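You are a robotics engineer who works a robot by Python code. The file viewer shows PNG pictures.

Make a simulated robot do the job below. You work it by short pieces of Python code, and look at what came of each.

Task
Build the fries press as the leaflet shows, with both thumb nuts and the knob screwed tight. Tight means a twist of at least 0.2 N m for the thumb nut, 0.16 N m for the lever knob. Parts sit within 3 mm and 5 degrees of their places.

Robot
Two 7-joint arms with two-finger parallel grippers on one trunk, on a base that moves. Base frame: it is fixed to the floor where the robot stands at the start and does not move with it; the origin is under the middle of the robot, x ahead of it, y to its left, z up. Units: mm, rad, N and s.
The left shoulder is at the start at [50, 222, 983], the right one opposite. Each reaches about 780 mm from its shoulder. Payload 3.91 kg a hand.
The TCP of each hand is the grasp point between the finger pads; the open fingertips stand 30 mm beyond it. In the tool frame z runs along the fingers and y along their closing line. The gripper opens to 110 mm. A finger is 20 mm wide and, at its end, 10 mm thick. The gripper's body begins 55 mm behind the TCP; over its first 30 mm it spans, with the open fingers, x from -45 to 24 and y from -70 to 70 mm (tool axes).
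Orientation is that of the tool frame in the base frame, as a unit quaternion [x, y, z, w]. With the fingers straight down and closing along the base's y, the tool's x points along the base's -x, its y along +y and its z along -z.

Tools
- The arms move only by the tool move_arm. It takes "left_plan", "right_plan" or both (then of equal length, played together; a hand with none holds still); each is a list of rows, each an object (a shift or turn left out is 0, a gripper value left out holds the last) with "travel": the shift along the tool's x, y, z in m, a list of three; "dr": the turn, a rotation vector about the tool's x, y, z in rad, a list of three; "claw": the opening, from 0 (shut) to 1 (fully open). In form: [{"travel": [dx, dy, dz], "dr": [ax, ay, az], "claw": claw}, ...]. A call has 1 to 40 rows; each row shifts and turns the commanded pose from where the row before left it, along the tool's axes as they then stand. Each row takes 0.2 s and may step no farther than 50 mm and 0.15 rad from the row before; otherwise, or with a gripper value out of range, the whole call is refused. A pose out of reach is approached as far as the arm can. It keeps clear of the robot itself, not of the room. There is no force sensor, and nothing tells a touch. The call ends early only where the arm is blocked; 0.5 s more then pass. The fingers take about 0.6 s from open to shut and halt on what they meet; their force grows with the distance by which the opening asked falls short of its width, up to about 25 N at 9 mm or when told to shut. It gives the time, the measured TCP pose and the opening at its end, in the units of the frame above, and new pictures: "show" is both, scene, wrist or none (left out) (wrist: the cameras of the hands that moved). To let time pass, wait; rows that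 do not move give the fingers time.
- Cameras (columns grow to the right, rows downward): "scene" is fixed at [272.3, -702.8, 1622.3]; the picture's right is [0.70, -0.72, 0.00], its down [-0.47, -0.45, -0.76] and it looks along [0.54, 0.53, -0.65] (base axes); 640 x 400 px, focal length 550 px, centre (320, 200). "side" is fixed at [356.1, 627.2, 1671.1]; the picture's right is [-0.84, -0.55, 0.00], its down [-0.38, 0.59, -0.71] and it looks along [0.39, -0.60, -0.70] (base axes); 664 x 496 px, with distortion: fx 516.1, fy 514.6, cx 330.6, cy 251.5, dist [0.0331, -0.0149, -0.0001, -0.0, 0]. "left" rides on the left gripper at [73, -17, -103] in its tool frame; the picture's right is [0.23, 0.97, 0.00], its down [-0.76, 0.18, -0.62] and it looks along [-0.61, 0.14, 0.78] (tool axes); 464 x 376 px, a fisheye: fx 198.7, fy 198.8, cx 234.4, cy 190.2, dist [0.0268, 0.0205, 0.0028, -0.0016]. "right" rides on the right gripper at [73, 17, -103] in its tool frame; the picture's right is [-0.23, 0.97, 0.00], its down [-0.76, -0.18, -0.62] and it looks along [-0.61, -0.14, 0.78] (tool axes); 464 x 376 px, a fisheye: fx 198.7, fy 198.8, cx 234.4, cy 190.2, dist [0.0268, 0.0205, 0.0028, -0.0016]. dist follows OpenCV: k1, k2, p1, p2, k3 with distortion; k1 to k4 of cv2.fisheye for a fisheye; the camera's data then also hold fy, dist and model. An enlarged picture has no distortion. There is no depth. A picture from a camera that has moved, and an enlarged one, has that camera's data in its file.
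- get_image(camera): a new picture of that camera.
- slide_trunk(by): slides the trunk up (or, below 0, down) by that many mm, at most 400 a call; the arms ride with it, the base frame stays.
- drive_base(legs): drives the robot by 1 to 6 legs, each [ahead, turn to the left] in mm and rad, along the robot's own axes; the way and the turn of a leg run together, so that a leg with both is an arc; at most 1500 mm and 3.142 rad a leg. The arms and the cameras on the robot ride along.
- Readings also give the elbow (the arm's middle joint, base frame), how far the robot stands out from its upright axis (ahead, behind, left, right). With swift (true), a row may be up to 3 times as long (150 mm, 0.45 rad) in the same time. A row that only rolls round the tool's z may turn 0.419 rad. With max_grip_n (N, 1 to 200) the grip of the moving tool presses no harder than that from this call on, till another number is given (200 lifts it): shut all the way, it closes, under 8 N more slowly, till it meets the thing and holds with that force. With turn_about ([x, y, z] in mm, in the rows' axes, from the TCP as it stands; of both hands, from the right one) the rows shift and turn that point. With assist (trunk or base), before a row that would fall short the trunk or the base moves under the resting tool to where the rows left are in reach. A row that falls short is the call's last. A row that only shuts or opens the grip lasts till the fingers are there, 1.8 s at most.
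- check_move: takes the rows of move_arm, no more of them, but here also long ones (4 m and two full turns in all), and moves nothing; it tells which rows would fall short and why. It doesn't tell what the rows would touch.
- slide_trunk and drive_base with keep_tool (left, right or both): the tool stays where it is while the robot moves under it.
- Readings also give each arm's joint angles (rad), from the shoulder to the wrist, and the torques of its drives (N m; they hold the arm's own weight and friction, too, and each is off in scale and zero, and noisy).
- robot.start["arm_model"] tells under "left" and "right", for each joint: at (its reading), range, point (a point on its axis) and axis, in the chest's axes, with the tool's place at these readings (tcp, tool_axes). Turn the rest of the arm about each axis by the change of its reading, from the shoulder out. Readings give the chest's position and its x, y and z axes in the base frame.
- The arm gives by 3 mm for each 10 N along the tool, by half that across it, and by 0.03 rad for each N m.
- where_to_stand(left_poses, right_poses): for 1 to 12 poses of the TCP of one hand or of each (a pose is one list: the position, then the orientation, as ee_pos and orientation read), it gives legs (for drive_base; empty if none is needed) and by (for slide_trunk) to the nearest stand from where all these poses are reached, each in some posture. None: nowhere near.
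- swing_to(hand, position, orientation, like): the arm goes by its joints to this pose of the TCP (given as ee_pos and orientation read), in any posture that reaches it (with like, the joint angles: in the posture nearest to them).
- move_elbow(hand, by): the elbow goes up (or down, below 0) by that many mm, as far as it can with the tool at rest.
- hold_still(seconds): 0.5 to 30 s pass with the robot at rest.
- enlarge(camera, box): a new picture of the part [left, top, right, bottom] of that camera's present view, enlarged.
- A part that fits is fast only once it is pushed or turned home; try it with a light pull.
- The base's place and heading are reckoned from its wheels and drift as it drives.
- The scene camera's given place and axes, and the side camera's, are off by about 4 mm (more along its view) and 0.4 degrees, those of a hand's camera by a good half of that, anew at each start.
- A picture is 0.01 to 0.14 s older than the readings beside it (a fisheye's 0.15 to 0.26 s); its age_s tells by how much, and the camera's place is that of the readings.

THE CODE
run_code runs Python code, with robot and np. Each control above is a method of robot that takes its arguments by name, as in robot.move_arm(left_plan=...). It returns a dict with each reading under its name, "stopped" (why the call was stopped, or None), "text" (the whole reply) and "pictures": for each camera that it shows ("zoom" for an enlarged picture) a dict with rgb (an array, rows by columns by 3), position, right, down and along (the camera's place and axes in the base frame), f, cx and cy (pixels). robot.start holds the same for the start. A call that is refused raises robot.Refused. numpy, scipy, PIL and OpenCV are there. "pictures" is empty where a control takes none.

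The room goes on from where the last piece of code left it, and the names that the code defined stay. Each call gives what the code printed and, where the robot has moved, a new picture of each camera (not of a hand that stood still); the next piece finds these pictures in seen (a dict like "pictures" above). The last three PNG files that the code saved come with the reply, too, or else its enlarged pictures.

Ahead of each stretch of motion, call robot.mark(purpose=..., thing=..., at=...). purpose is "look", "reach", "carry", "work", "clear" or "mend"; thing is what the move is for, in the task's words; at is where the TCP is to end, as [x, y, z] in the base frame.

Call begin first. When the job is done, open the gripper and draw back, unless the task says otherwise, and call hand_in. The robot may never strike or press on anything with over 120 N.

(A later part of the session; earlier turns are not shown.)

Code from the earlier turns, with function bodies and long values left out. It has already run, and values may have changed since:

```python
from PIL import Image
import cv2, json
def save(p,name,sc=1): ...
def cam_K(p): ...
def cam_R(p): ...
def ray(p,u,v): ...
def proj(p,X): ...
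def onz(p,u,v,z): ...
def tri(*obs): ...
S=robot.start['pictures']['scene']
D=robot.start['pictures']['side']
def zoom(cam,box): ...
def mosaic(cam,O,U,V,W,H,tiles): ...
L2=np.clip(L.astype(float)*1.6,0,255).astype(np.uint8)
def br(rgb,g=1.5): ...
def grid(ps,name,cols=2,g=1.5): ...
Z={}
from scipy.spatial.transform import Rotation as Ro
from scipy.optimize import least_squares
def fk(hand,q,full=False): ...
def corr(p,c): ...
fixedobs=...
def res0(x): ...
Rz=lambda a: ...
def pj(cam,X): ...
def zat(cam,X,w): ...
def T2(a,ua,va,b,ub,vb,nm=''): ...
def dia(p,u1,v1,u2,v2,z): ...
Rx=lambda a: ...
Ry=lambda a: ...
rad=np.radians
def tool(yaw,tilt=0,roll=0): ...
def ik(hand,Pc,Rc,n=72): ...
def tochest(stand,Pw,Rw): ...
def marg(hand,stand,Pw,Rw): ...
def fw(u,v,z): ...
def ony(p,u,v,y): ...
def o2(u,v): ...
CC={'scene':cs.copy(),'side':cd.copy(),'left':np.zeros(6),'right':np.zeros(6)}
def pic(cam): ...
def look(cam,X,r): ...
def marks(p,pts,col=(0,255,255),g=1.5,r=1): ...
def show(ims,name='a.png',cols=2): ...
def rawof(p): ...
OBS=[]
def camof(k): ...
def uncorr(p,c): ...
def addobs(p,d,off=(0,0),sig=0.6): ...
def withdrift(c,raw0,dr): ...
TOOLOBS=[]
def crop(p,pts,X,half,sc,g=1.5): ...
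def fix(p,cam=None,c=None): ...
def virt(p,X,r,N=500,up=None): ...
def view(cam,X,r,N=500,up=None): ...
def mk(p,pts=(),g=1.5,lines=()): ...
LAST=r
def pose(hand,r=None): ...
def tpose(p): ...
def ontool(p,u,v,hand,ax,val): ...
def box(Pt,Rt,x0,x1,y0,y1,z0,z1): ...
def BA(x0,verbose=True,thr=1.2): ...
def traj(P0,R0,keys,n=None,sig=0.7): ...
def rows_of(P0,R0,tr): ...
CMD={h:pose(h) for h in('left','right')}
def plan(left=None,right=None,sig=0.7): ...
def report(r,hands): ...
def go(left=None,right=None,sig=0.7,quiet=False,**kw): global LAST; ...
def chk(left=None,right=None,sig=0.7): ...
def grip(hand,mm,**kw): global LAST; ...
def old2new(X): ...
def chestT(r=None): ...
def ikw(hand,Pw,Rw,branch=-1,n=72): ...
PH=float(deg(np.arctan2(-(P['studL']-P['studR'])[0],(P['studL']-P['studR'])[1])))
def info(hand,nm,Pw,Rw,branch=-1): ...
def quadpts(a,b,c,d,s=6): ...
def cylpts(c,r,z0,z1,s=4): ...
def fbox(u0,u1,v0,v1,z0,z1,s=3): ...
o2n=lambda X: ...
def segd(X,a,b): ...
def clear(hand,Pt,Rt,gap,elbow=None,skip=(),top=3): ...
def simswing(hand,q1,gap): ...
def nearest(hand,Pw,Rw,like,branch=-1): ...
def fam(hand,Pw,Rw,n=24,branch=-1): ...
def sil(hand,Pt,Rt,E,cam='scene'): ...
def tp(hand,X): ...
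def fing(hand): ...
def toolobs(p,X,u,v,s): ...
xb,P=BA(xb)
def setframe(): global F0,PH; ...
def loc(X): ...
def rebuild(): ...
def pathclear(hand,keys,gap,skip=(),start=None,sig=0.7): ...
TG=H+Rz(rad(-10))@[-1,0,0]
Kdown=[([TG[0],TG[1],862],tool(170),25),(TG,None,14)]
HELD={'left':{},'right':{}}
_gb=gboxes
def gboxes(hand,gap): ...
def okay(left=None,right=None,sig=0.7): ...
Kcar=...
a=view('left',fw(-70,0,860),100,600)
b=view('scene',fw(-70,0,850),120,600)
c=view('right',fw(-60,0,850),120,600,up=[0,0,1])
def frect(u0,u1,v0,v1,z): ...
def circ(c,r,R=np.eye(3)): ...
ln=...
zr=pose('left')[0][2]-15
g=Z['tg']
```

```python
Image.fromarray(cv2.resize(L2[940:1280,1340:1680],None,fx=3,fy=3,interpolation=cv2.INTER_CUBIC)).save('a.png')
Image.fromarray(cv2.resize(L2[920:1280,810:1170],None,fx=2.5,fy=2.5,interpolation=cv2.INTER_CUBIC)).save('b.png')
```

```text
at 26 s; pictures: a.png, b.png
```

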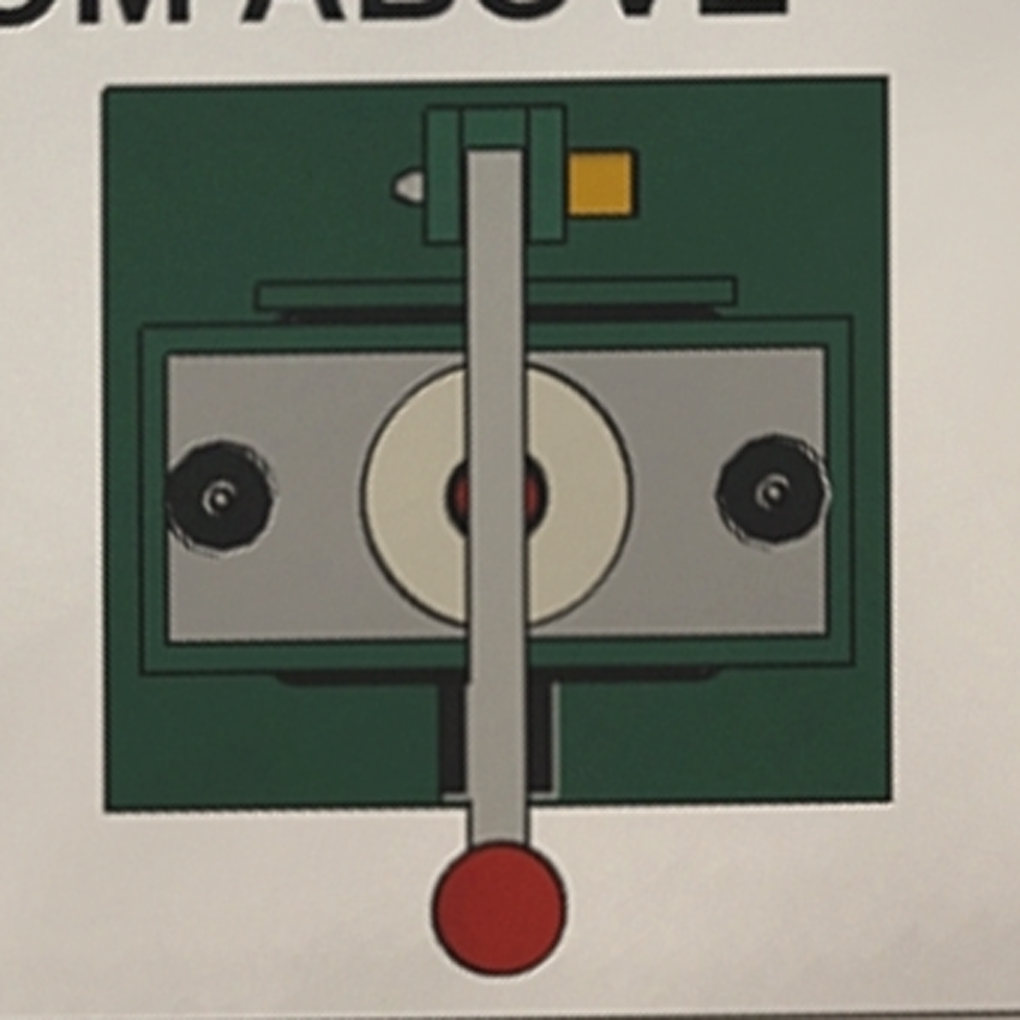

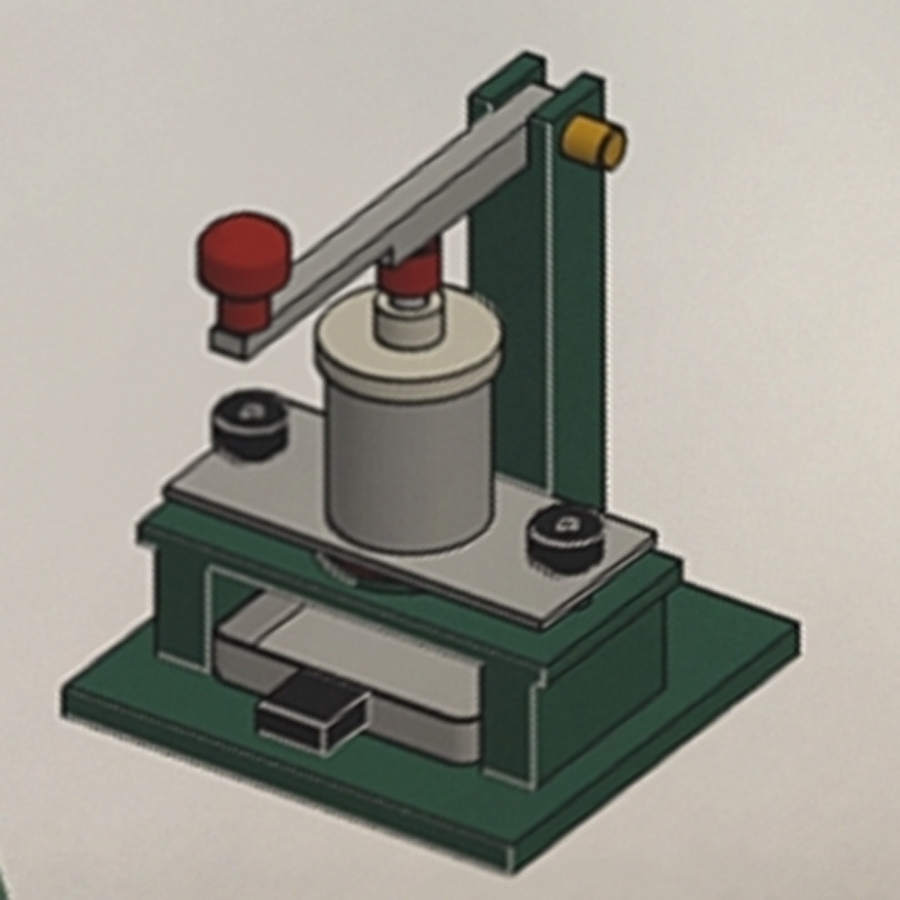

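```python
def err(hand): return pose(hand)[0]-CMD[hand][0]
Rt=tool(180+PH)
K=[(fw(-157,-0.8,857),Rt,22),(fw(-80,-0.8,854),Rt,28),(fw(-58.5,-0.8,851.5),Rt,12)]
pathclear('left',K,27,skip=('table','base'))
go(K,sig=0.6)
print(loc(pose('left')[0]))
a=view('left',fw(-40,0,850),70,600);b=view('scene',fw(-50,0,835),80,600);c=view('right',fw(-50,0,835),80,600,up=[0,0,1])
ln=[frect(-42,42,-86.5,86.5,865.5),circ(fw(0,0,870),33),frect(-45.3,45.3,-56,56,831.5),frect(-72,-45,-13.3,13.3,830.5)]
show([mk(x,lines=ln,g=2) for x in(a,b,c)],cols=3);Z['ta'],Z['tb'],Z['tc']=a,b,c
```

```text
clear: [((-9.5, 'tray', 2), 'deck'), ((15.5, 'tray', 7), 'post'), ((26.1, 'tray', 3), 'studs'), ((57.6, 'tray', 7), 'card')]
left at [ 705.3 -384.1  850.6] err [-1.  -0.8 -0.9] rot err [ 0.23 -0.12 -0.27] gap 27.3 
  q [1.562, -0.143, -1.955, 1.557, -1.576, 1.192, 2.032] elbow [823.5, -143.4, 1149.1] tq [13.31, 0.57, 5.23, -2.27, -0.79, -0.67, 0.08]
t 27.7 stopped None chest [446.2, -158.5, 1158.3]
[-59.4  -1.7 850.6]
at 28 s; pictures: scene, left, side, a.png
```

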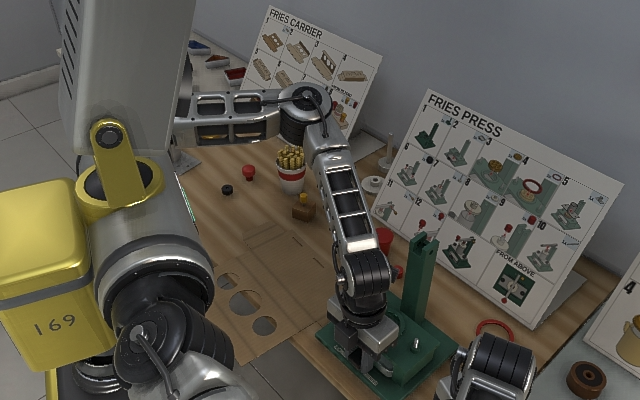

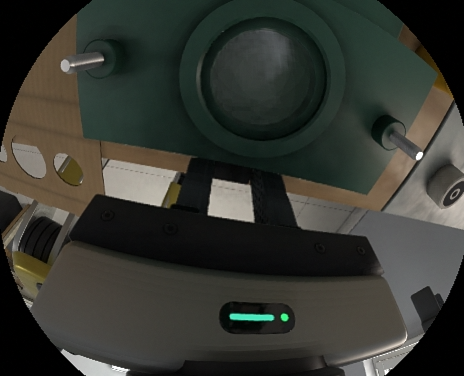

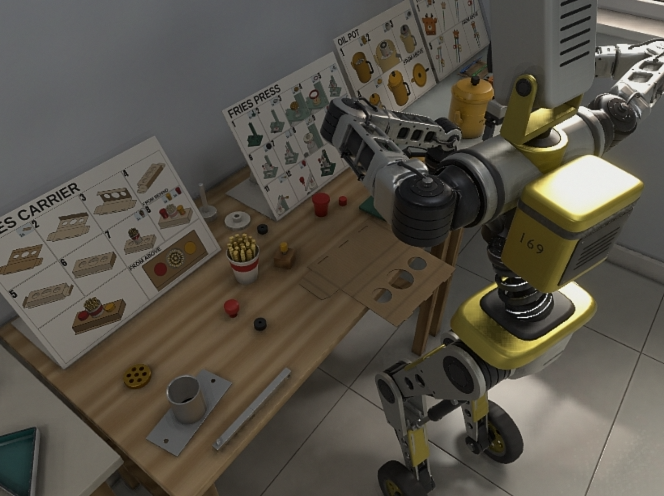

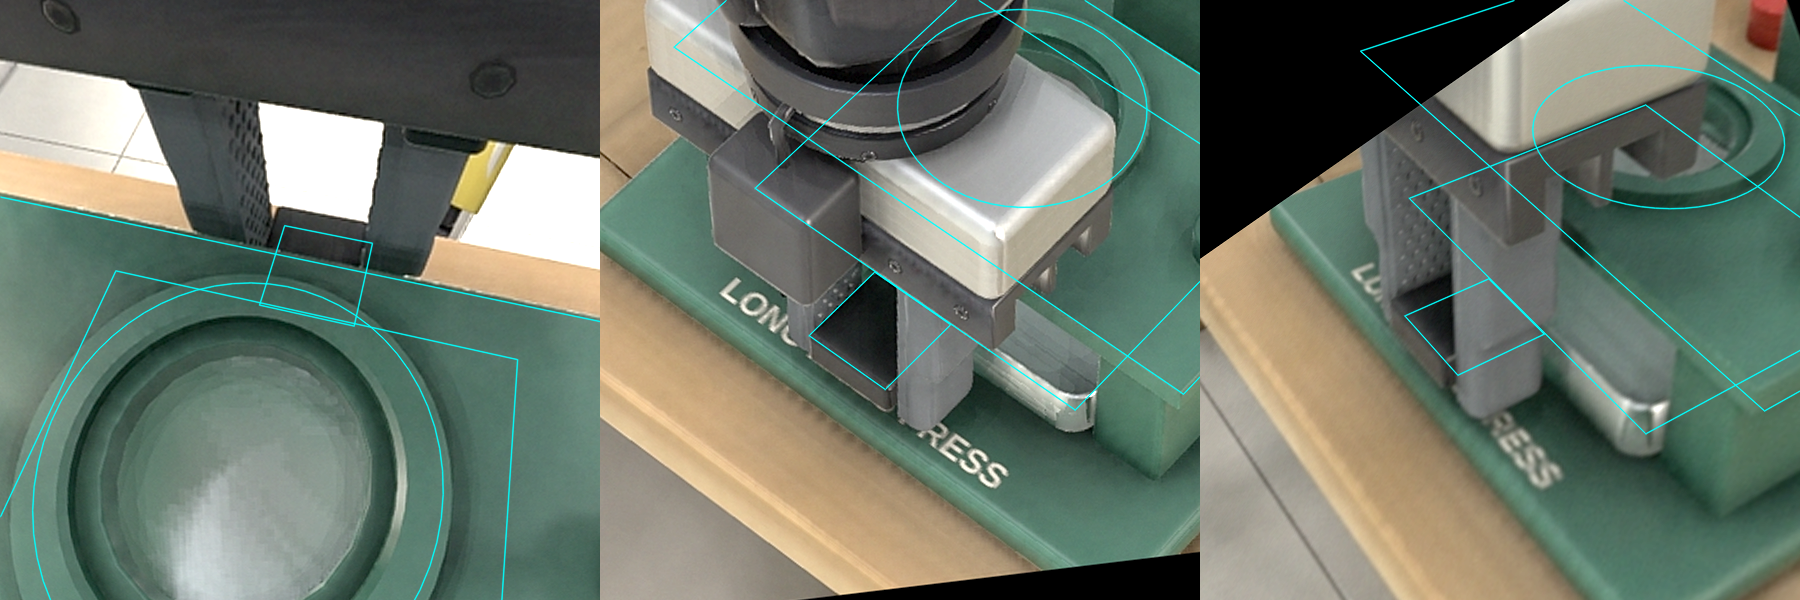

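```python
Z['c1']=view('left',P['studL']-[0,0,6],22,450);Z['c2']=view('left',P['studR']-[0,0,6],22,450);Z['c3']=view('left',fw(0,0,868),42,450)
Z['c4']=view('scene',tp('left',[0,0,15]),32,450);Z['c5']=view('scene',P['studR']-[0,0,6],22,450);Z['c6']=view('left',tp('left',[0,0,15]),32,450)
show([mk(Z[k],[P['studL'],P['studR']],lines=fing('left') if k in('c4','c6') else [],g=2) for k in['c1','c2','c3','c4','c5','c6']],cols=3)
```

```text
at 28 s; pictures: a.png
```

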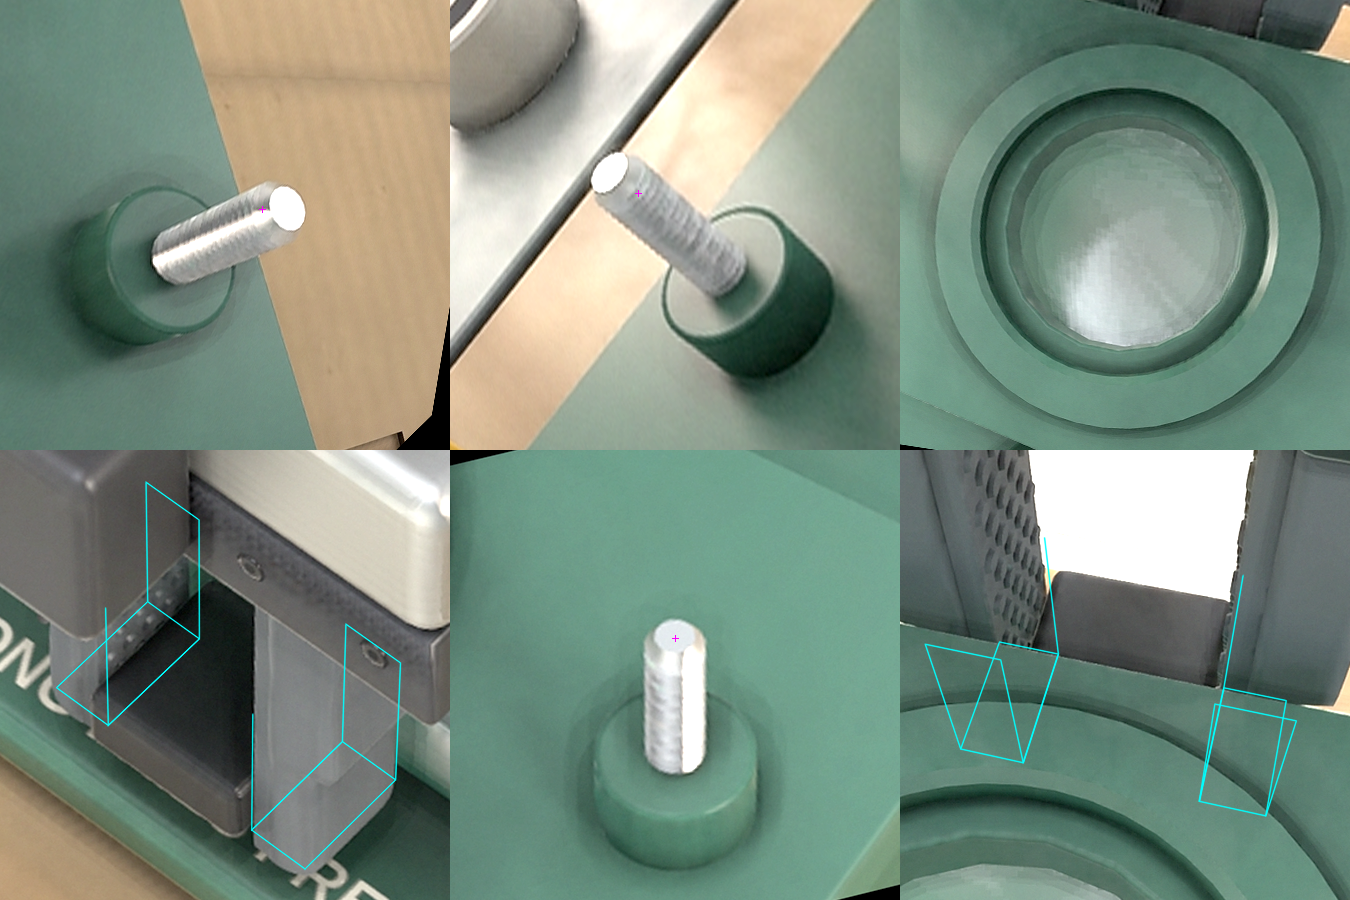

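```python
addobs(Z['c1'],{'studL':(286,208)},sig=.35);addobs(Z['c2'],{'studR':(161,173)},sig=.35);addobs(Z['c5'],{'studR':(225,186)},sig=.25);addobs(Z['c3'],{'seat':(228.5,236)},sig=.5)
X=tp('left',[0,0,28]);toolobs(Z['c4'],X,*(proj(Z['c4'],X)[0]+[0,6]),.4)
xb,P=BA(xb);setframe();rebuild()
for k in ['studL','studR','seat','hNL','die','nut1','nut2','cap','pin','lid','plunger','barreltop']: print(k,P[k].round(1),end='; ')
c=fix(Z['c6']);zt=pose('left')[0][2]-15.5
print('\nhandle end corners',loc(onz(c,1053-900,571-450,zt)),loc(onz(c,1229-900,601-450,zt)),'tcp',loc(pose('left')[0]))
c=fix(Z['c3'])
for nm,a,b,z in[('outer',(35,232),(422,240),870),('chamf',(71,232),(380,240),870),('bore',(80,232),(370,240),869),('hole',(120,235),(343,240),858)]: print(nm,loc(onz(c,*a,z)),loc(onz(c,*b,z)))
```

```text
[[ 2.3605  0.7349  6.9155 -0.     -0.0049 -0.0022]
 [-0.3859 -0.4053  2.4723 -0.0021  0.0007 -0.0019]
 [-0.9411  3.7376  4.9504  0.0043  0.0094 -0.0025]
 [ 1.6146  1.1206 -0.8024 -0.0005  0.0051 -0.0029]] [ 2.6887 -1.2013 -0.001 ]
rms 0.63 [('pin', 'scene', 1.3), ('seat', 'scene', 1.2), ('seat', 'side', 1.6), ('deckNR', 'scene', 1.6), ('legLbot', 'scene', 1.7), ('legLbot', 'side', 1.7), ('nut1', 'left', 1.3), ('deckNR', 'right', 1.3), ('pin', 'left', 1.5), ('seat', 'left', 1.4)]
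[ 764.701443   -386.11757323    0.        ] -3.941697262063452
studL [ 769.3 -319.1  895. ]; studR [ 760.1 -453.1  895.4]; seat [ 765.4 -385.7  870.4]; hNL [944.2 269.2 818.7]; die [966.5 368.7 810.3]; nut1 [845.5 145.3 815.9]; nut2 [1027.9  -92.3  816.3]; cap [ 919.6 -299.9  817.1]; pin [917.5 -38.4 857.5]; lid [1106.   -88.   820.7]; plunger [1186.2  -62.5  903.3]; barreltop [833.3 363.6 872.5]; 
handle end corners [-74.6 -16.6 835.1] [-75.4  10.1 835.1] tcp [-59.4  -2.1 850.6]
outer [ 12.1 -33.5 870. ] [ -8.3  33.2 870. ]
chamf [  9.9 -26.7 870. ] [ -6.1  26.7 870. ]
bore [  9.4 -25.5 869. ] [ -5.8  25.3 869. ]
hole [  7.5 -22.1 858. ] [ -5.9  21.8 858. ]
at 28 s; pictures: none, as the robot has not moved
```

```python
def jac(hand,X=None,r=None):
    r=r or LAST;c,Rc=chestT(r);Pq,Rq,pts,axs=fk(hand,np.array(r[hand+'_joint angles']),True);pts=pts@Rc.T+c;axs=axs@Rc.T
    X=Rc@Pq+c if X is None else X
    return np.cross(axs,X-pts)/1000,axs
J,axs=jac('left',tp('left',[60,0,25]));print((J@Rz(rad(PH))).round(3))
print(np.array(LAST['left_joint torques'])-[10.49,0.13,4.7,0.45,-0.02,-0.17,0.13])
```

```text
[[ 0.315 -0.108  0.333]
 [ 0.402  0.217 -0.003]
 [-0.148 -0.294  0.26 ]
 [-0.34   0.091 -0.027]
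 [-0.178  0.111 -0.05 ]
 [ 0.096  0.192  0.025]
 [ 0.002  0.059  0.   ]]
[ 2.82  0.44  0.53 -2.72 -0.77 -0.5  -0.05]
at 28 s; pictures: none, as the robot has not moved
```

```python
Pc=CMD['left'][0]+Rz(rad(PH))@[0.8,2.5,-4.3]
robot.mark(purpose='carry',thing='tray',at=Pc.tolist())
go([(Pc,None,8)],sig=0.4);print(loc(pose('left')[0]))
robot.mark(purpose='clear',thing='tray',at=(Pc+[0,0,60]).tolist())
grip('left',46);HELD['left']={}
DG=np.array([*P['die'][:2],835.0])
K=[(Pc+[-3,0,50],None,25),(Pc+[5,40,105],tool(170),44),([760,-170,975],tool(150),44,70),([860,0,990],tool(130),44),([945,290,950],tool(105),44),(DG+[0,0,50],tool(100),30)]
pathclear('left',K,46)
if okay(K):
    robot.mark(purpose='reach',thing='die',at=DG.tolist())
    go(K)
    a=view('left',P['die'],50,600);b=view('scene',fw(-35,0,835),90,600);c=view('right',fw(-35,0,835),90,600,up=[0,0,1])
    ln=[frect(-42,42,-86.5,86.5,865.5),frect(-45.3,45.3,-56,56,831),frect(-72,-45,-13.3,13.3,830.5),circ(P['die'],23.5)]
    show([mk(x,lines=ln,g=1.7) for x in(a,b,c)],cols=3);Z['ta'],Z['tb'],Z['tc']=a,b,c
```

```text
left at [ 705.1 -382.   848.9] err [-2.2 -1.2  1.7] rot err [-0.01 -0.23 -0.38] gap 27.3 
  q [1.559, -0.141, -1.958, 1.559, -1.581, 1.187, 2.028] elbow [823.4, -142.2, 1148.2] tq [12.96, 0.77, 3.19, -1.94, -0.54, 0.17, 0.14]
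t 28.3 stopped None chest [445.9, -158.7, 1158.3]
[-59.7   0.  848.9]
left gap 46.3 pos [707.5, -380.8, 847.5] None
clear: [((4.9, 'F+', 0), 'deck'), ((10.8, 'f+', 0), 'base'), ((20.6, 'cam', 3), 'post'), ((22.8, 'f+', 0), 'table'), ((37.8, 'f-', 14), 'fries')]
25 rows: every row is in reach
left at [967.1 369.6 884.5] err [ 0.6  0.9 -0.5] rot err [-0.13 -0.34  0.14] gap 70.6 
  q [1.841, 1.634, -2.121, 1.068, -1.445, 1.312, -1.574] elbow [695.3, 302.0, 1143.2] tq [5.8, -4.86, 4.16, -0.78, 0.05, -0.15, 0.06]
t 34.4 stopped None chest [445.8, -158.9, 1154.2]
at 34 s; pictures: scene, left, side, a.png
```

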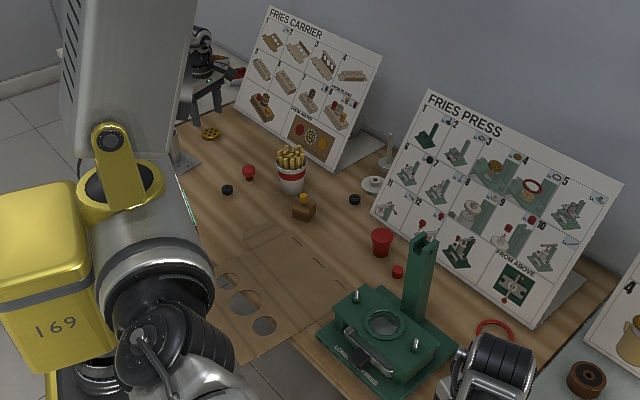

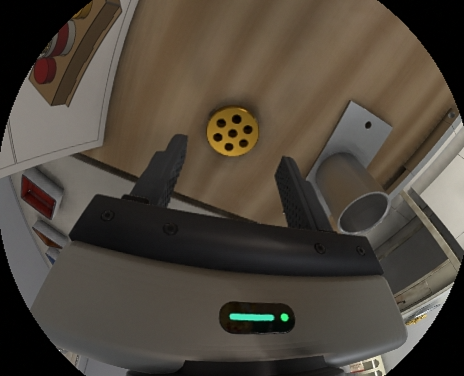

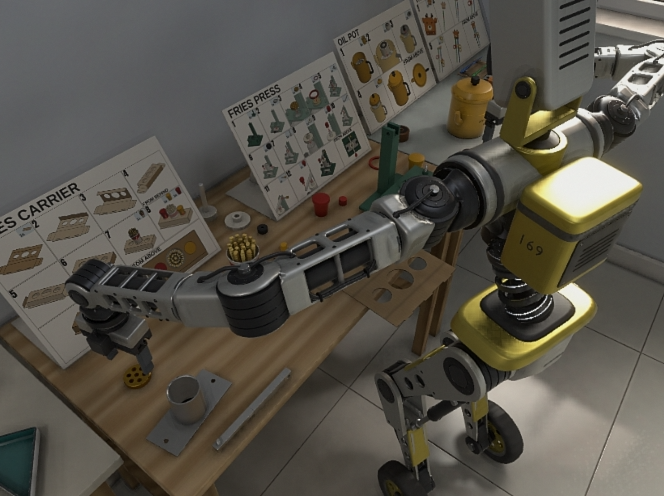

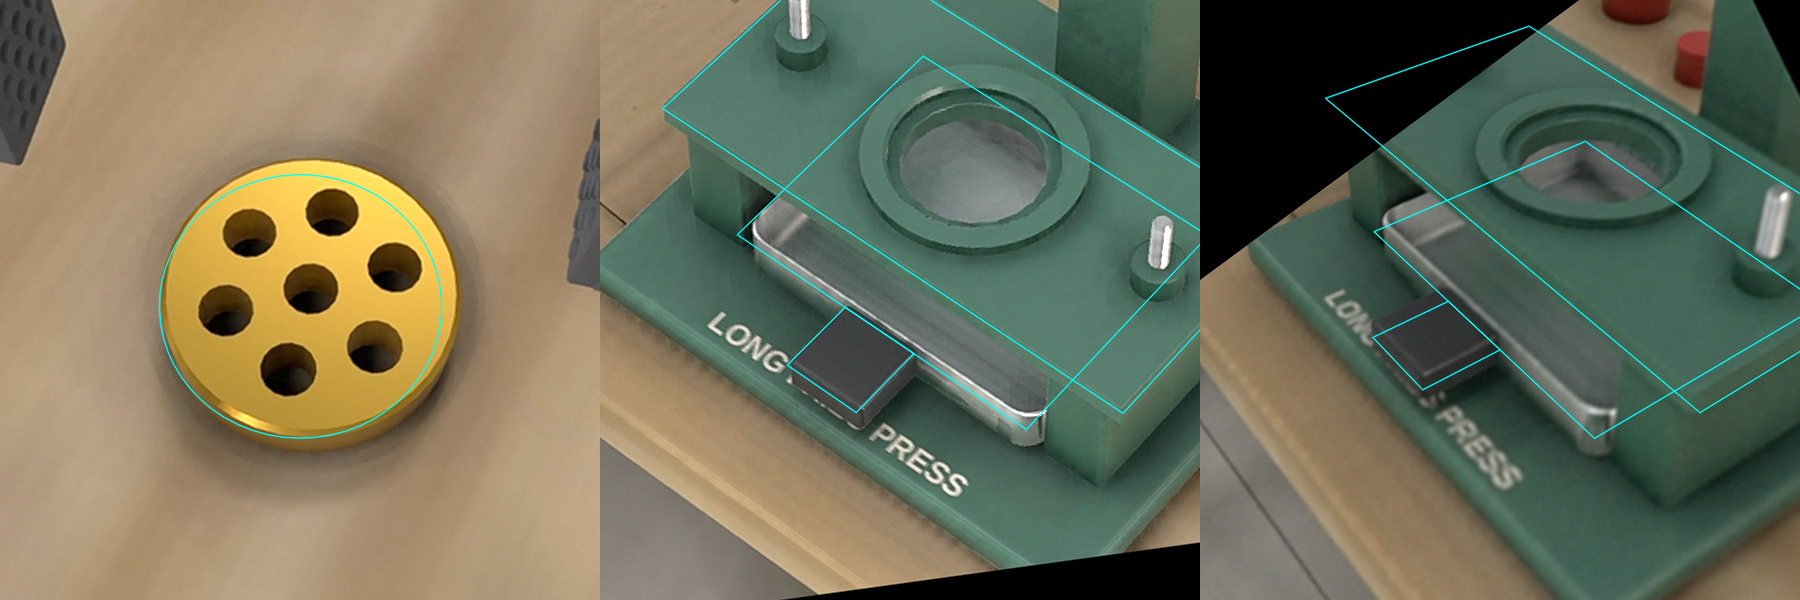

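```python
addobs(Z['ta'],{'die':(310.5,288)},sig=.5)
Z['f1']=view('left',tp('left',[0,0,20]),55,600);Z['f2']=view('left',P['plH2'],30,600);Z['f3']=view('side',tp('left',[0,0,35]),60,600);Z['f4']=view('scene',tp('left',[0,0,35]),60,600)
show([mk(Z[k],[P['die'],P['plH2']],lines=fing('left'),g=2) for k in['f1','f2','f3','f4']])
```

```text
at 34 s; pictures: a.png
```

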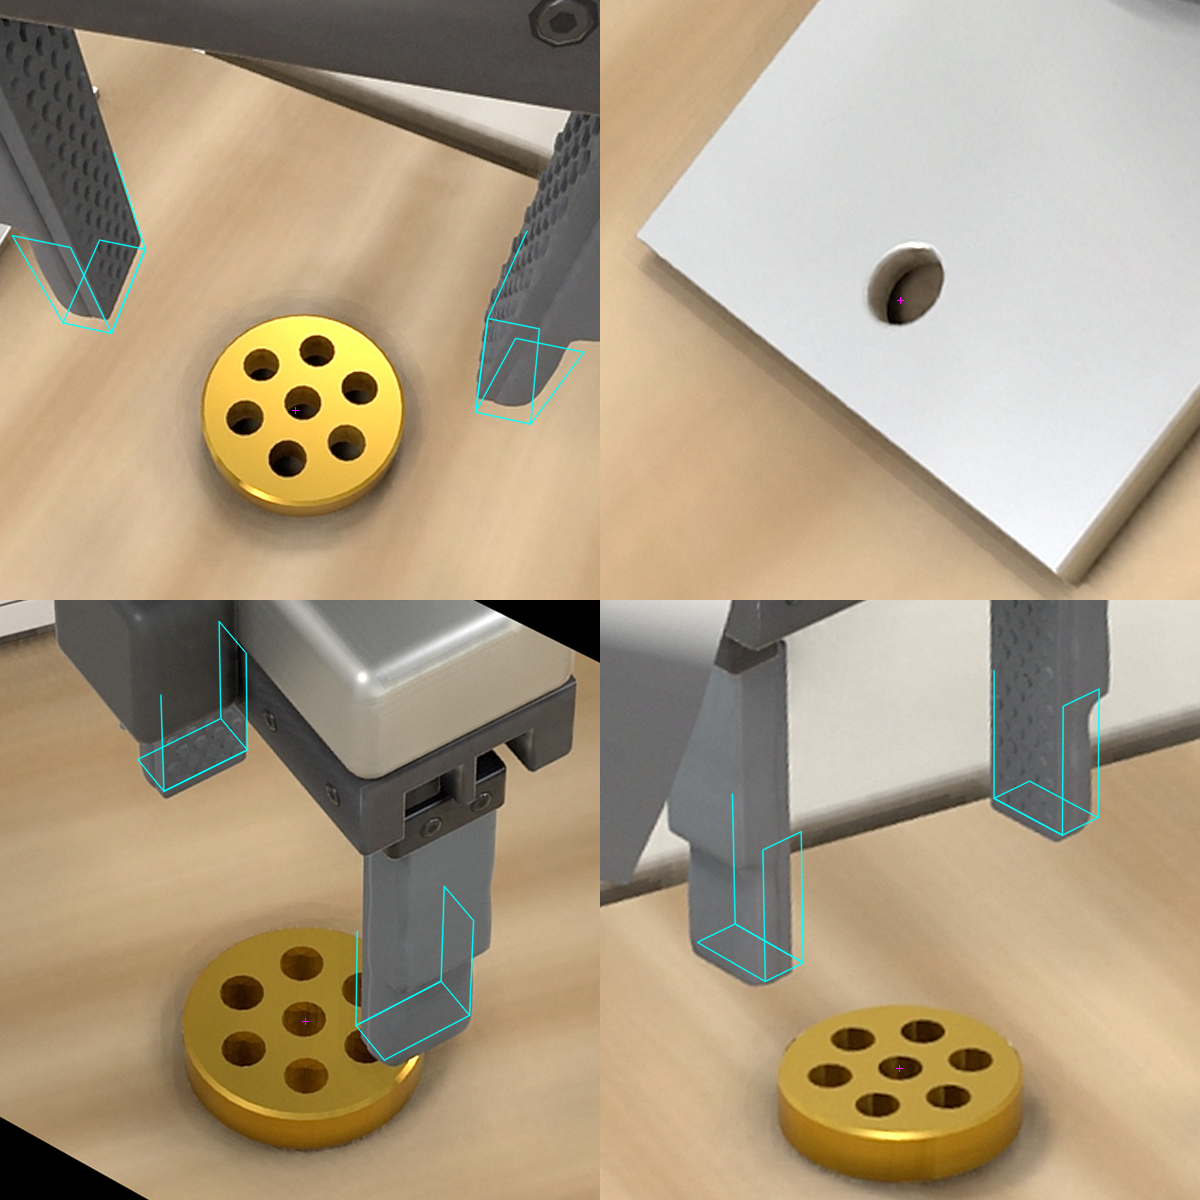

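```python
p=robot.get_image(camera='left');print(p['text']);p=p['pictures']['left'];Pt,Rt=pose('left');print((p['position']-Pt)@Rt,(cam_R(p)@Rt).round(4))
for h in ('left','right'):
    p0=robot.start['pictures'][h];P0_,R0_=pose(h,robot.start);print(h,(p0['position']-P0_)@R0_,(cam_R(p0)@R0_).round(4))
p=Z['c1']['raw'];print(Z['t1']['raw']['position'],p['position'])
for cam,p,X,u,v,s_ in TOOLOBS:
    o,d=ray(fix(p,cam),u,v);print(cam,((X-o)-d*((X-o)@d)).round(2))
```

```text
taken
[  73.1835943   -16.48114493 -103.0706233 ] [[ 0.2258  0.9742  0.0001]
 [-0.7621  0.1767 -0.6228]
 [-0.6067  0.1406  0.7823]]
left [  72.3  -19.1 -104.3] [[ 0.2268  0.9739  0.0001]
 [-0.7618  0.1774 -0.6231]
 [-0.6068  0.1412  0.7821]]
right [  72.    16.8 -103.3] [[-0.227   0.9739 -0.0006]
 [-0.7621 -0.178  -0.6225]
 [-0.6064 -0.1408  0.7826]]
[1031.7  251.7 1003.5] [ 779.2 -372.6  954.1]
left [-0.1   0.65 -0.12]
left [-0.36  0.09  0.17]
scene [-0.34  0.31  0.09]
side [-0.38 -0.72  0.06]
scene [-0.02 -0.12 -0.06]
at 34 s; pictures: none, as the robot has not moved
```

```python
def mount(h):
    s=1 if h=='left' else -1;r=np.array([0.2268*s,0.9739,0]);r/=np.linalg.norm(r);a=np.array([-0.6067,0.1410*s,0.7823]);a-=r*(a@r);a/=np.linalg.norm(a)
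    return np.array([73,-17*s,-103.]),np.array([r,np.cross(a,r),a]).T
def campose(p):
    raw=p.get('raw',p);t,M=mount(p['cam']);Rc=raw.get('Rc0',cam_R(raw).T);U,_,Vt=np.linalg.svd(Rc@M.T);Rt=U@Vt
    return raw['position']-Rt@t,Rt
def ptool(p,X):
    Pt,Rt=campose(p);return Pt+np.array(X,float)@Rt.T
def intool(p,X):
    Pt,Rt=campose(p);return (np.array(X)-Pt)@Rt
def ont(p,u,v,z):
    "pixel -> point on the tool plane z"
    Pt,Rt=campose(p);o,d=ray(p,u,v);o=(o-Pt)@Rt;d=d@Rt;return o+d*(z-o[2])/d[2]
def fing(hand,p=None):
    g=LAST[hand+'_finger_gap']/2;T=(lambda X:ptool(p,X)) if p is not None and p['cam']==hand else (lambda X:tp(hand,X))
    return [T([[-10,s*g,0],[-10,s*g,30],[10,s*g,30],[10,s*g,0],[10,s*(g+9),0],[10,s*(g+9),30],[-10,s*(g+9),30],[-10,s*g,30],[10,s*g,30],[10,s*(g+9),30]]) for s in(1,-1)]
for i,g,(u,v) in[(0,27.7,(133,378)),(1,-27.7,(455,449))]:
    p=TOOLOBS[i][1];TOOLOBS[i]=('left',p,ptool({'raw':p,'cam':'left'},[9.75,g,28.6]),u,v,.3)
g=70.6/2+.5;p=Z['f1']
toolobs(p,ptool(p,[9.75,g,28.6]),108,317,.3);toolobs(p,ptool(p,[9.75,-g,28.6]),481,399,.3);toolobs(p,ptool(p,[-9.3,g,29.3]),141,245,.4)
X=tp('left',[0,0,28]);toolobs(Z['f3'],X,*(proj(Z['f3'],X)[0]+[2,8]),.8);toolobs(Z['f4'],X,*(proj(Z['f4'],X)[0]+[-7,7]),.8)
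TOOLOBS[:]=[t[:5]+(0.8 if t[0] in('scene','side') else t[5],) for t in TOOLOBS]
addobs(Z['f2'],{'plH2':(305.5,283),'plB':(459,573),'plC':(37,235)},sig=.5);addobs(Z['f3'],{'die':(304,419)},sig=.3);addobs(Z['f4'],{'die':(300,467)},sig=.3)
OBS[:]=[o for o in OBS if o[0]!='legLbot' and not(o[0] in('seat','pin') and o[5]==0.6 and o[1] in('scene','side'))]
addobs(Z['tb'],{'seat':(975.5-600,157)},sig=.5)
def BA(x0,verbose=True,thr=1.2):
    names=sorted({o[0] for o in OBS});ni=np.array([names.index(o[0]) for o in OBS])
    rr=[ray(o[2],o[3],o[4]) for o in OBS]+[ray(t[1],t[3],t[4]) for t in TOOLOBS];O0=np.array([r[0] for r in rr]);D0=np.array([r[1] for r in rr]);n=len(OBS)
    RC=np.array([p.get('Rc0',cam_R(p).T) for p in[o[2] for o in OBS]+[t[1] for t in TOOLOBS]]);sg=np.array([o[5] for o in OBS]+[t[5] for t in TOOLOBS]);cm=np.array([o[1] for o in OBS]+[t[0] for t in TOOLOBS]);XT=np.array([t[2] for t in TOOLOBS])
    gk=[tuple(o[2]['position'].round(0)) if o[1] in('left','right') else None for o in OBS];G=sorted({k for k in gk if k});gi=np.array([G.index(k) if k else -1 for k in gk]+[-1]*len(TOOLOBS))
    def solve(x):
        cc={'scene':withdrift(x[:6],S,x[24:27]),'side':withdrift(x[6:12],D,x[24:27]),'left':x[12:18],'right':x[18:24]};O=O0.copy();Dd=D0.copy()
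        for k,c in cc.items():
            m=cm==k
            if k in('scene','side'): O[m]+=c[:3];Dd[m]=Ro.from_rotvec(c[3:]).apply(D0[m])
            else: O[m]+=RC[m]@c[:3];Dd[m]=Ro.from_rotvec(RC[m]@c[3:]).apply(D0[m])
        O+=np.r_[x[27:].reshape(-1,3),np.zeros((1,3))][gi]
        M=(np.eye(3)-Dd[:,:,None]*Dd[:,None,:]);w=1/sg**2
        A=np.zeros((len(names),3,3));b=np.zeros((len(names),3));np.add.at(A,ni,(M*w[:,None,None])[:n]);np.add.at(b,ni,(np.einsum('nij,nj->ni',M,O)*w[:,None])[:n])
        X=np.linalg.solve(A+1e-9*np.eye(3),b[...,None])[...,0];return X,np.einsum('nij,nj->ni',M,np.r_[X[ni],XT]-O),cc
    def f(x):
        X,E,cc=solve(x);r=list((E/sg[:,None]).ravel())
        for cam,p,Xk,u,v in fixedobs:
            o,d=ray(corr(p,x[:6] if cam=='scene' else x[6:12]),u,v);r+=list(((Xk-o)-d*((Xk-o)@d))/2.0)
        for i,(a,b) in enumerate([(4,.005),(4,.005),(2.5,.004),(2.5,.004)]): r+=list(x[6*i:6*i+3]/a)+list(x[6*i+3:6*i+6]/b)
        r+=[x[24]/10,x[25]/10,x[26]/.03]+list(x[27:]/0.9)
        g=lambda n:X[names.index(n)]
        r+=[(g('nut1')[2]-g('nut2')[2])/.3,(g('studL')[2]-g('studR')[2])/.3,(g('plH1')[2]-g('plH2')[2])/.6]
        return np.array(r)
    s=least_squares(f,np.r_[x0[:27],np.zeros(3*len(G))],x_scale=[1,1,1,.001,.001,.001]*4+[1,1,.001]+[1]*(3*len(G)),loss='soft_l1',f_scale=1.5);X,E,cc=solve(s.x)
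    if verbose:
        print(s.x.round(4)[:24].reshape(4,6),s.x[24:27].round(4));e=np.linalg.norm(E,axis=1);print('rms',np.sqrt((e**2).mean()).round(2),[(OBS[i][0] if i<n else 'tool',str(cm[i]),float(e[i].round(1))) for i in np.where(e>thr)[0]])
        print('stops',[(np.array(k).astype(int).tolist(),s.x[27+3*i:30+3*i].round(1).tolist()) for i,k in enumerate(G)])
    CC.update(cc);return s.x,dict(zip(names,X))
xb,P=BA(xb);setframe();rebuild()
for k in ['studL','studR','seat','hNL','die','nut1','nut2','cap','pin','lid','plunger','barreltop','plH1','plH2']: print(k,P[k].round(1),end='; ')
a=fix(Z['ta']);X=onz(a,310.5,288,P['die'][2]);print('\ndie from wrist',X,intool(a,X),campose(a)[0],CMD['left'][0],dia(a,161,300,459,290,P['die'][2]-1))
```

```text
[[ 2.2667 -0.1283  3.2462  0.0026 -0.0061 -0.0017]
 [-0.7706 -1.9307  2.0769 -0.0002 -0.0002 -0.0019]
 [-0.2387  1.0033  4.1712 -0.0029  0.0078 -0.0009]
 [ 2.6898  1.2901 -0.5214 -0.0007  0.0043 -0.0036]] [ 3.8407 -1.7798 -0.0014]
rms 5.74 [('plB', 'scene', 23.4), ('plB', 'side', 19.0), ('plC', 'scene', 17.0), ('plC', 'side', 10.7), ('deckNR', 'scene', 1.5), ('nut1', 'left', 1.2), ('die', 'left', 1.7), ('plB', 'left', 28.9), ('plC', 'left', 24.2), ('plB', 'left', 21.8), ('plC', 'left', 22.7), ('tool', 'scene', 1.4), ('tool', 'side', 1.4)]
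stops [([601, -381, 1452], [0.2, 0.2, 0.2]), ([779, -373, 954], [-0.7, 0.8, -0.9]), ([838, -153, 1328], [-0.8, 0.3, 0.3]), ([996, 301, 988], [-0.3, -0.4, -1.1]), ([1032, 252, 1004], [-0.4, -0.2, 1.9])]
[ 766.01862462 -385.90617393    0.        ] -4.023758660221819
studL [ 770.7 -319.   893.5]; studR [ 761.3 -452.8  893.7]; seat [ 767.5 -384.7  866. ]; hNL [945.1 268.9 819.2]; die [967.6 368.4 811.2]; nut1 [846.6 145.2 816. ]; nut2 [1028.7  -92.1  816.1]; cap [ 920.5 -299.6  816.3]; pin [918.4 -38.2 856.7]; lid [1106.8  -87.8  820.6]; plunger [1186.7  -62.5  903.2]; barreltop [834.3 363.2 873. ]; plH1 [828.1 430.4 803.6]; plH2 [840.9 296.9 803.3]; 
die from wrist [967.53279897 369.38441661 811.21018993] [-0.12915514 -0.41937905 73.35706824] [966.70222033 369.35537903 884.56386275] [966.47270203 368.73346239 885.        ] (array([967.8, 368.6, 810.2]), np.float64(49.6))
at 34 s; pictures: none, as the robot has not moved
```

```python
for i,o in enumerate(OBS):
    if o[0]=='plB' and o[3]==459: OBS[i]=('plC',)+o[1:]
    if o[0]=='plC' and o[3]==37: OBS[i]=('plB',)+o[1:]
    if o[0]=='seat' and o[4]==157: OBS[i]=o[:4]+(154.5,.5)
xb,P=BA(xb);setframe();rebuild()
for k in ['studL','studR','seat','die','nut1','nut2','cap','pin','lid','plunger','barreltop','plH1','plH2']: print(k,P[k].round(1),end='; ')
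a=fix(Z['ta']);X=onz(a,310.5,288,P['die'][2]);dt=intool(a,X);print('\ndie in tool',dt)
DG=CMD['left'][0]+CMD['left'][1]@(dt+[0,0,-24.0]);print(DG)
Kd=[(DG+[0,0,15],None,20),(DG,None,10)]
Kc=[(DG+[0,0,45],None,25),([925,280,965],tool(85),44),([860,20,990],tool(40),44),([765,-210,985],tool(5),44),(fw(-12,40,965),tool(PH),44),(fw(0,0,925),tool(PH),25)]
HELD['left']={'die':([-25,-25,24],[25,25,36])};pathclear('left',Kc,49,skip=('table',),start=(DG,tool(100)))
if okay(Kd+Kc):
    go(Kd);grip('left',0)
    a=view('left',tp('left',[0,0,24]),40,600);b=view('side',tp('left',[0,0,24]),45,600);show([mk(a,g=1.7),mk(b,g=1.7)]);Z['dg']=a
```

```text
[[ 2.5728 -0.0634  4.5904  0.002  -0.0053 -0.0018]
 [-0.4074 -1.2696  2.6689 -0.0007  0.0006 -0.0019]
 [-0.1344  1.4077  4.0087 -0.0005  0.007  -0.0013]
 [ 2.5043  1.3652 -0.7532 -0.0005  0.004  -0.0036]] [ 3.5309 -1.5698 -0.0017]
rms 0.49 [('deckNR', 'scene', 1.5), ('die', 'left', 1.5), ('tool', 'scene', 1.3), ('tool', 'side', 1.3)]
stops [([601, -381, 1452], [0.2, 0.2, 0.2]), ([779, -373, 954], [-1.0, 0.6, -0.9]), ([838, -153, 1328], [-0.2, 0.2, 0.7]), ([996, 301, 988], [0.2, -0.6, -0.4]), ([1032, 252, 1004], [-0.4, -0.2, 1.2])]
[ 765.64425134 -386.06206788    0.        ] -4.028283007824038
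studL [ 770.4 -319.1  893.8]; studR [ 760.9 -453.   894. ]; seat [ 767.3 -384.7  867.2]; die [967.7 368.6 810.7]; nut1 [846.3 145.3 815.9]; nut2 [1028.4  -92.2  816. ]; cap [ 920.2 -299.8  816.4]; pin [918.2 -38.3 856.6]; lid [1106.6  -88.   820.4]; plunger [1186.7  -62.7  903. ]; barreltop [834.3 363.4 872.8]; plH1 [828.  430.6 803.2]; plH2 [840.8 296.9 803. ]; 
die in tool [-0.21408678 -0.45095442 73.82073642]
[966.87962966 369.02260412 835.17926358]
clear: [((16.0, 'dark', 24), 'post'), ((21.5, 'f+', 22), 'studs'), ((23.0, 'die', 24), 'deck'), ((38.6, 'die', 10), 'fries'), ((51.4, 'body', 0), 'barrel')]
28 rows: every row is in reach
left at [967.7 369.6 835. ] err [ 0.8  0.6 -0.2] rot err [-0.12 -0.5   0.14] gap 70.6 
  q [1.691, 1.543, -2.25, 0.99, -1.234, 1.108, -1.63] elbow [714.0, 290.5, 1142.9] tq [5.16, -2.35, 3.19, -1.71, 0.15, -0.25, 0.07]
t 35.9 stopped None chest [445.8, -158.8, 1154.2]
left gap 48.8 pos [967.9, 369.5, 834.9] None
at 37 s; pictures: scene, left, side, a.png
```

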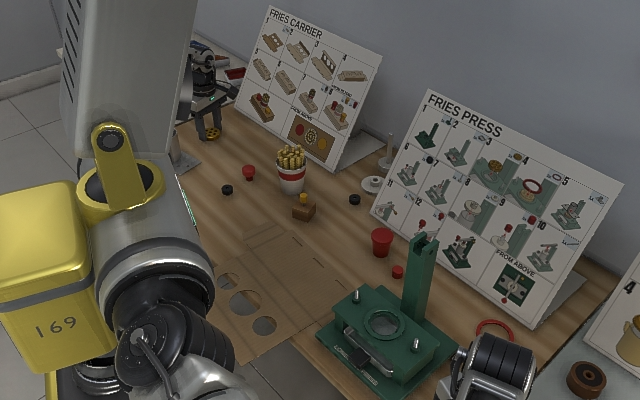

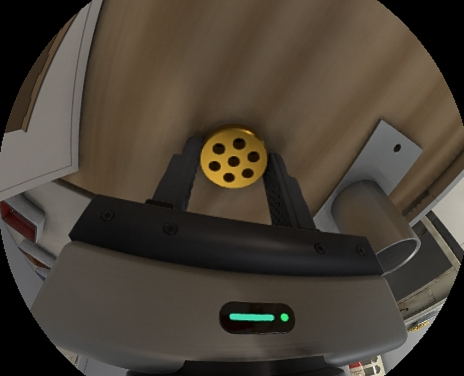

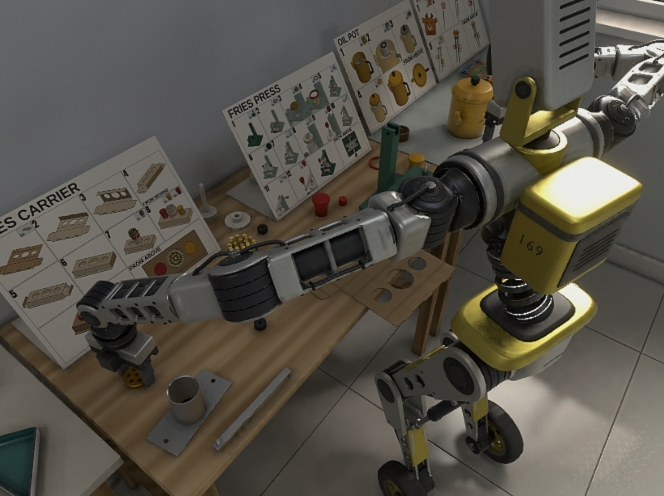

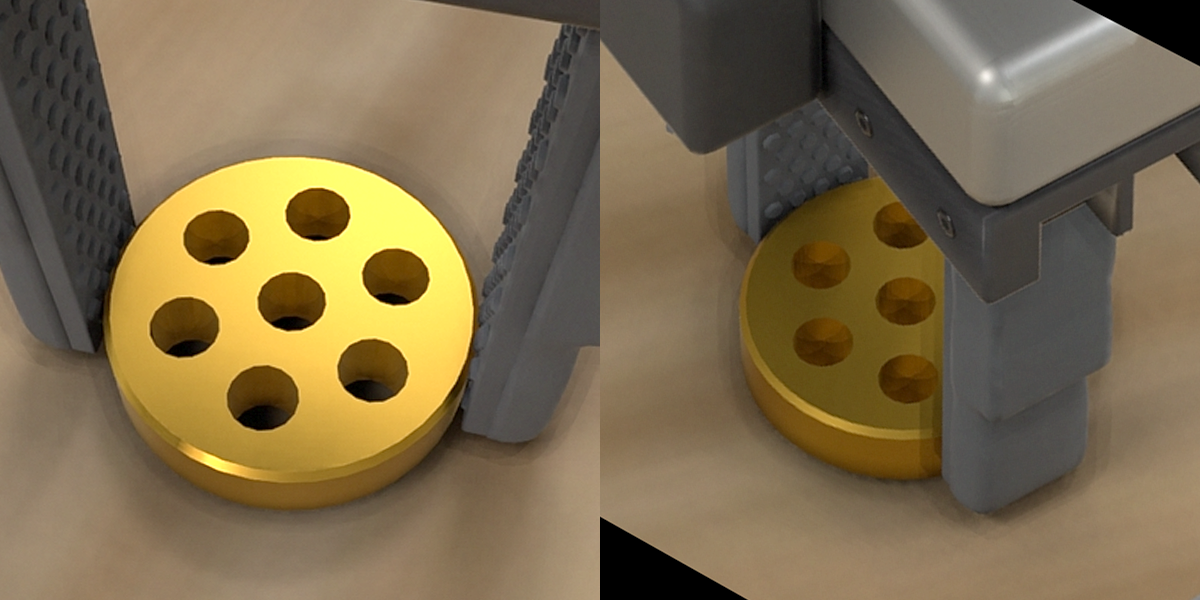

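```python
print('die in tool',ont(Z['dg'],291.5,301,24.3))
robot.mark(purpose='carry',thing='die',at=fw(0,0,900).tolist())
go(Kc)
a=view('left',fw(0,0,880),55,600);b=view('scene',fw(0,0,880),55,600);c=view('right',fw(0,0,880),55,600,up=[0,0,1])
ln=[circ(fw(0,0,869),35)]
show([mk(x,lines=ln,g=1.7) for x in(a,b,c)],cols=3);Z['ta'],Z['tb'],Z['tc']=a,b,c
```

```text
die in tool [-1.63320622  0.83101366 24.3       ]
left at [ 767.9 -387.   923.9] err [ 2.3 -0.9 -1.1] rot err [-0.01 -0.34  0.24] gap 48.8 
  q [1.604, -0.019, -1.747, 1.501, -1.531, 1.4, -1.297] elbow [843.5, -111.6, 1160.2] tq [14.21, -0.2, 5.43, 0.19, 0.02, -0.22, 0.1]
t 42.3 stopped None chest [444.8, -158.8, 1154.5]
at 42 s; pictures: scene, left, side, a.png
```

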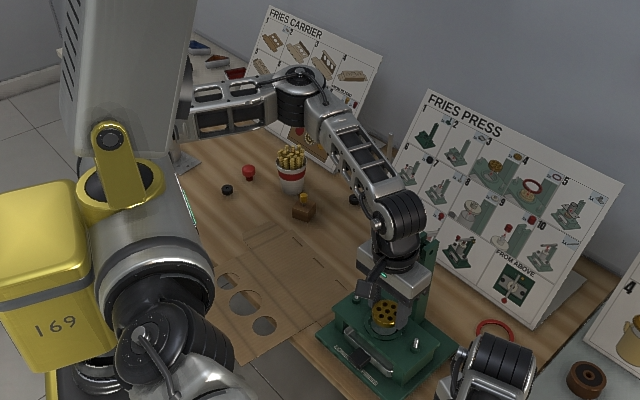

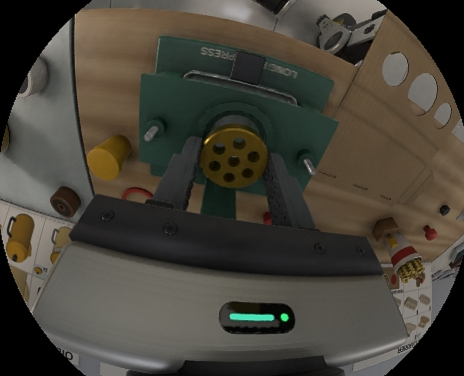

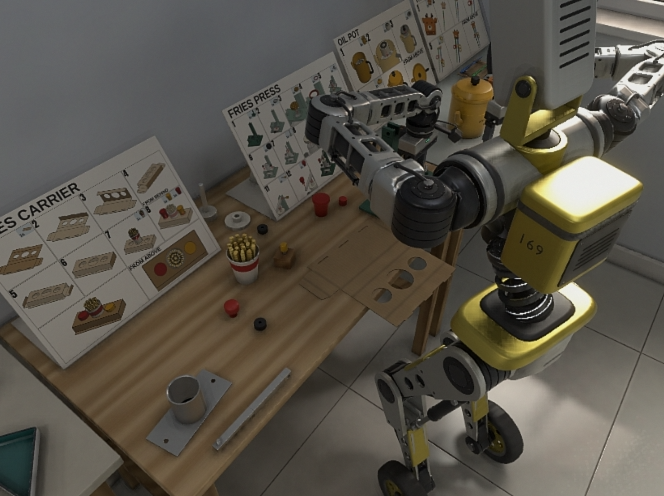

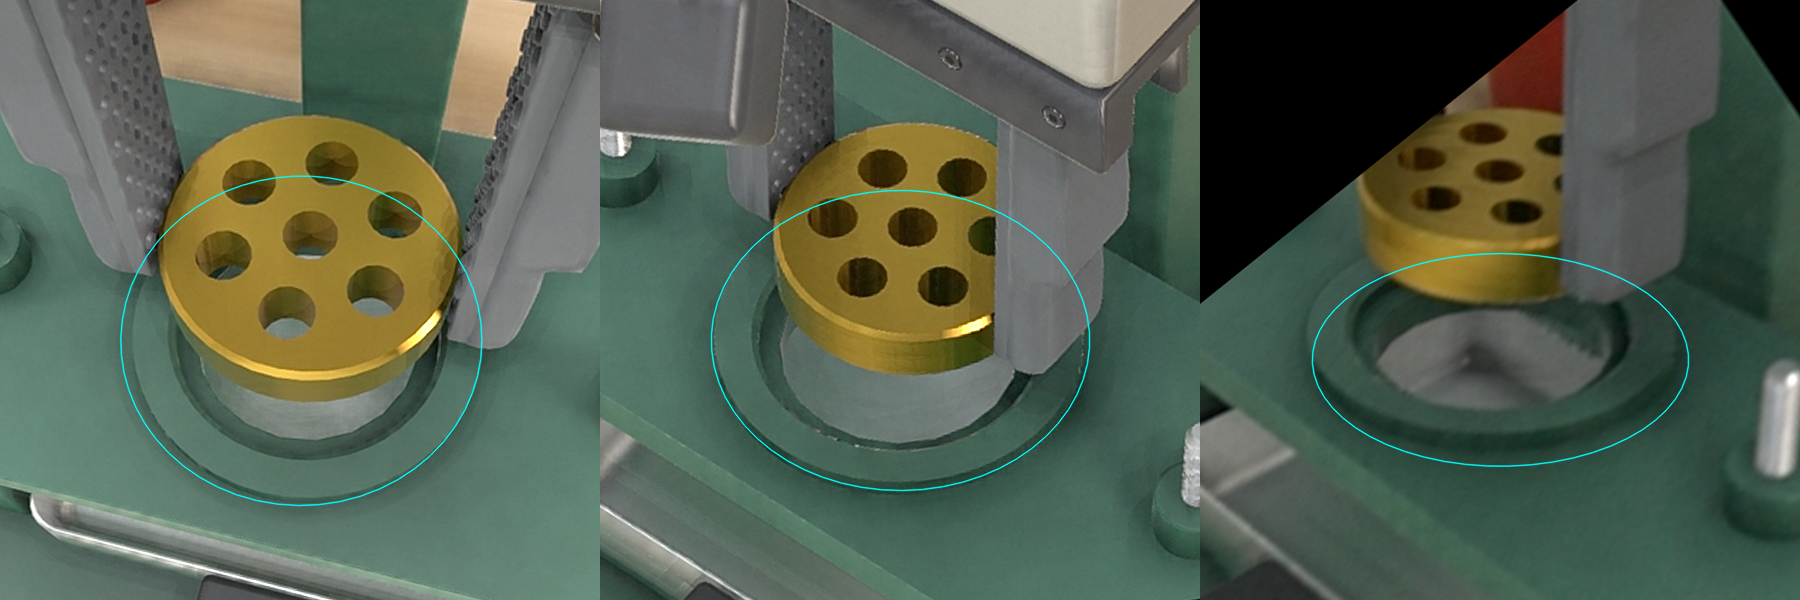

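```python
Z['c1']=view('left',P['studL']-[0,0,6],20,400);Z['c2']=view('left',P['studR']-[0,0,6],20,400);Z['c3']=view('right',P['studR']-[0,0,6],20,400,up=[0,0,1]);Z['c4']=view('scene',P['studL']-[0,0,6],20,400);Z['c5']=view('right',P['cap'],30,400,up=[0,0,1]);Z['c6']=view('right',tp('right',[0,0,20]),62,400)
show([mk(Z[k],[P['studL'],P['studR'],P['cap']],lines=fing('right',Z[k]) if k=='c6' else [],g=1.8) for k in['c1','c2','c3','c4','c5','c6']],cols=3)
```

```text
at 42 s; pictures: a.png
```

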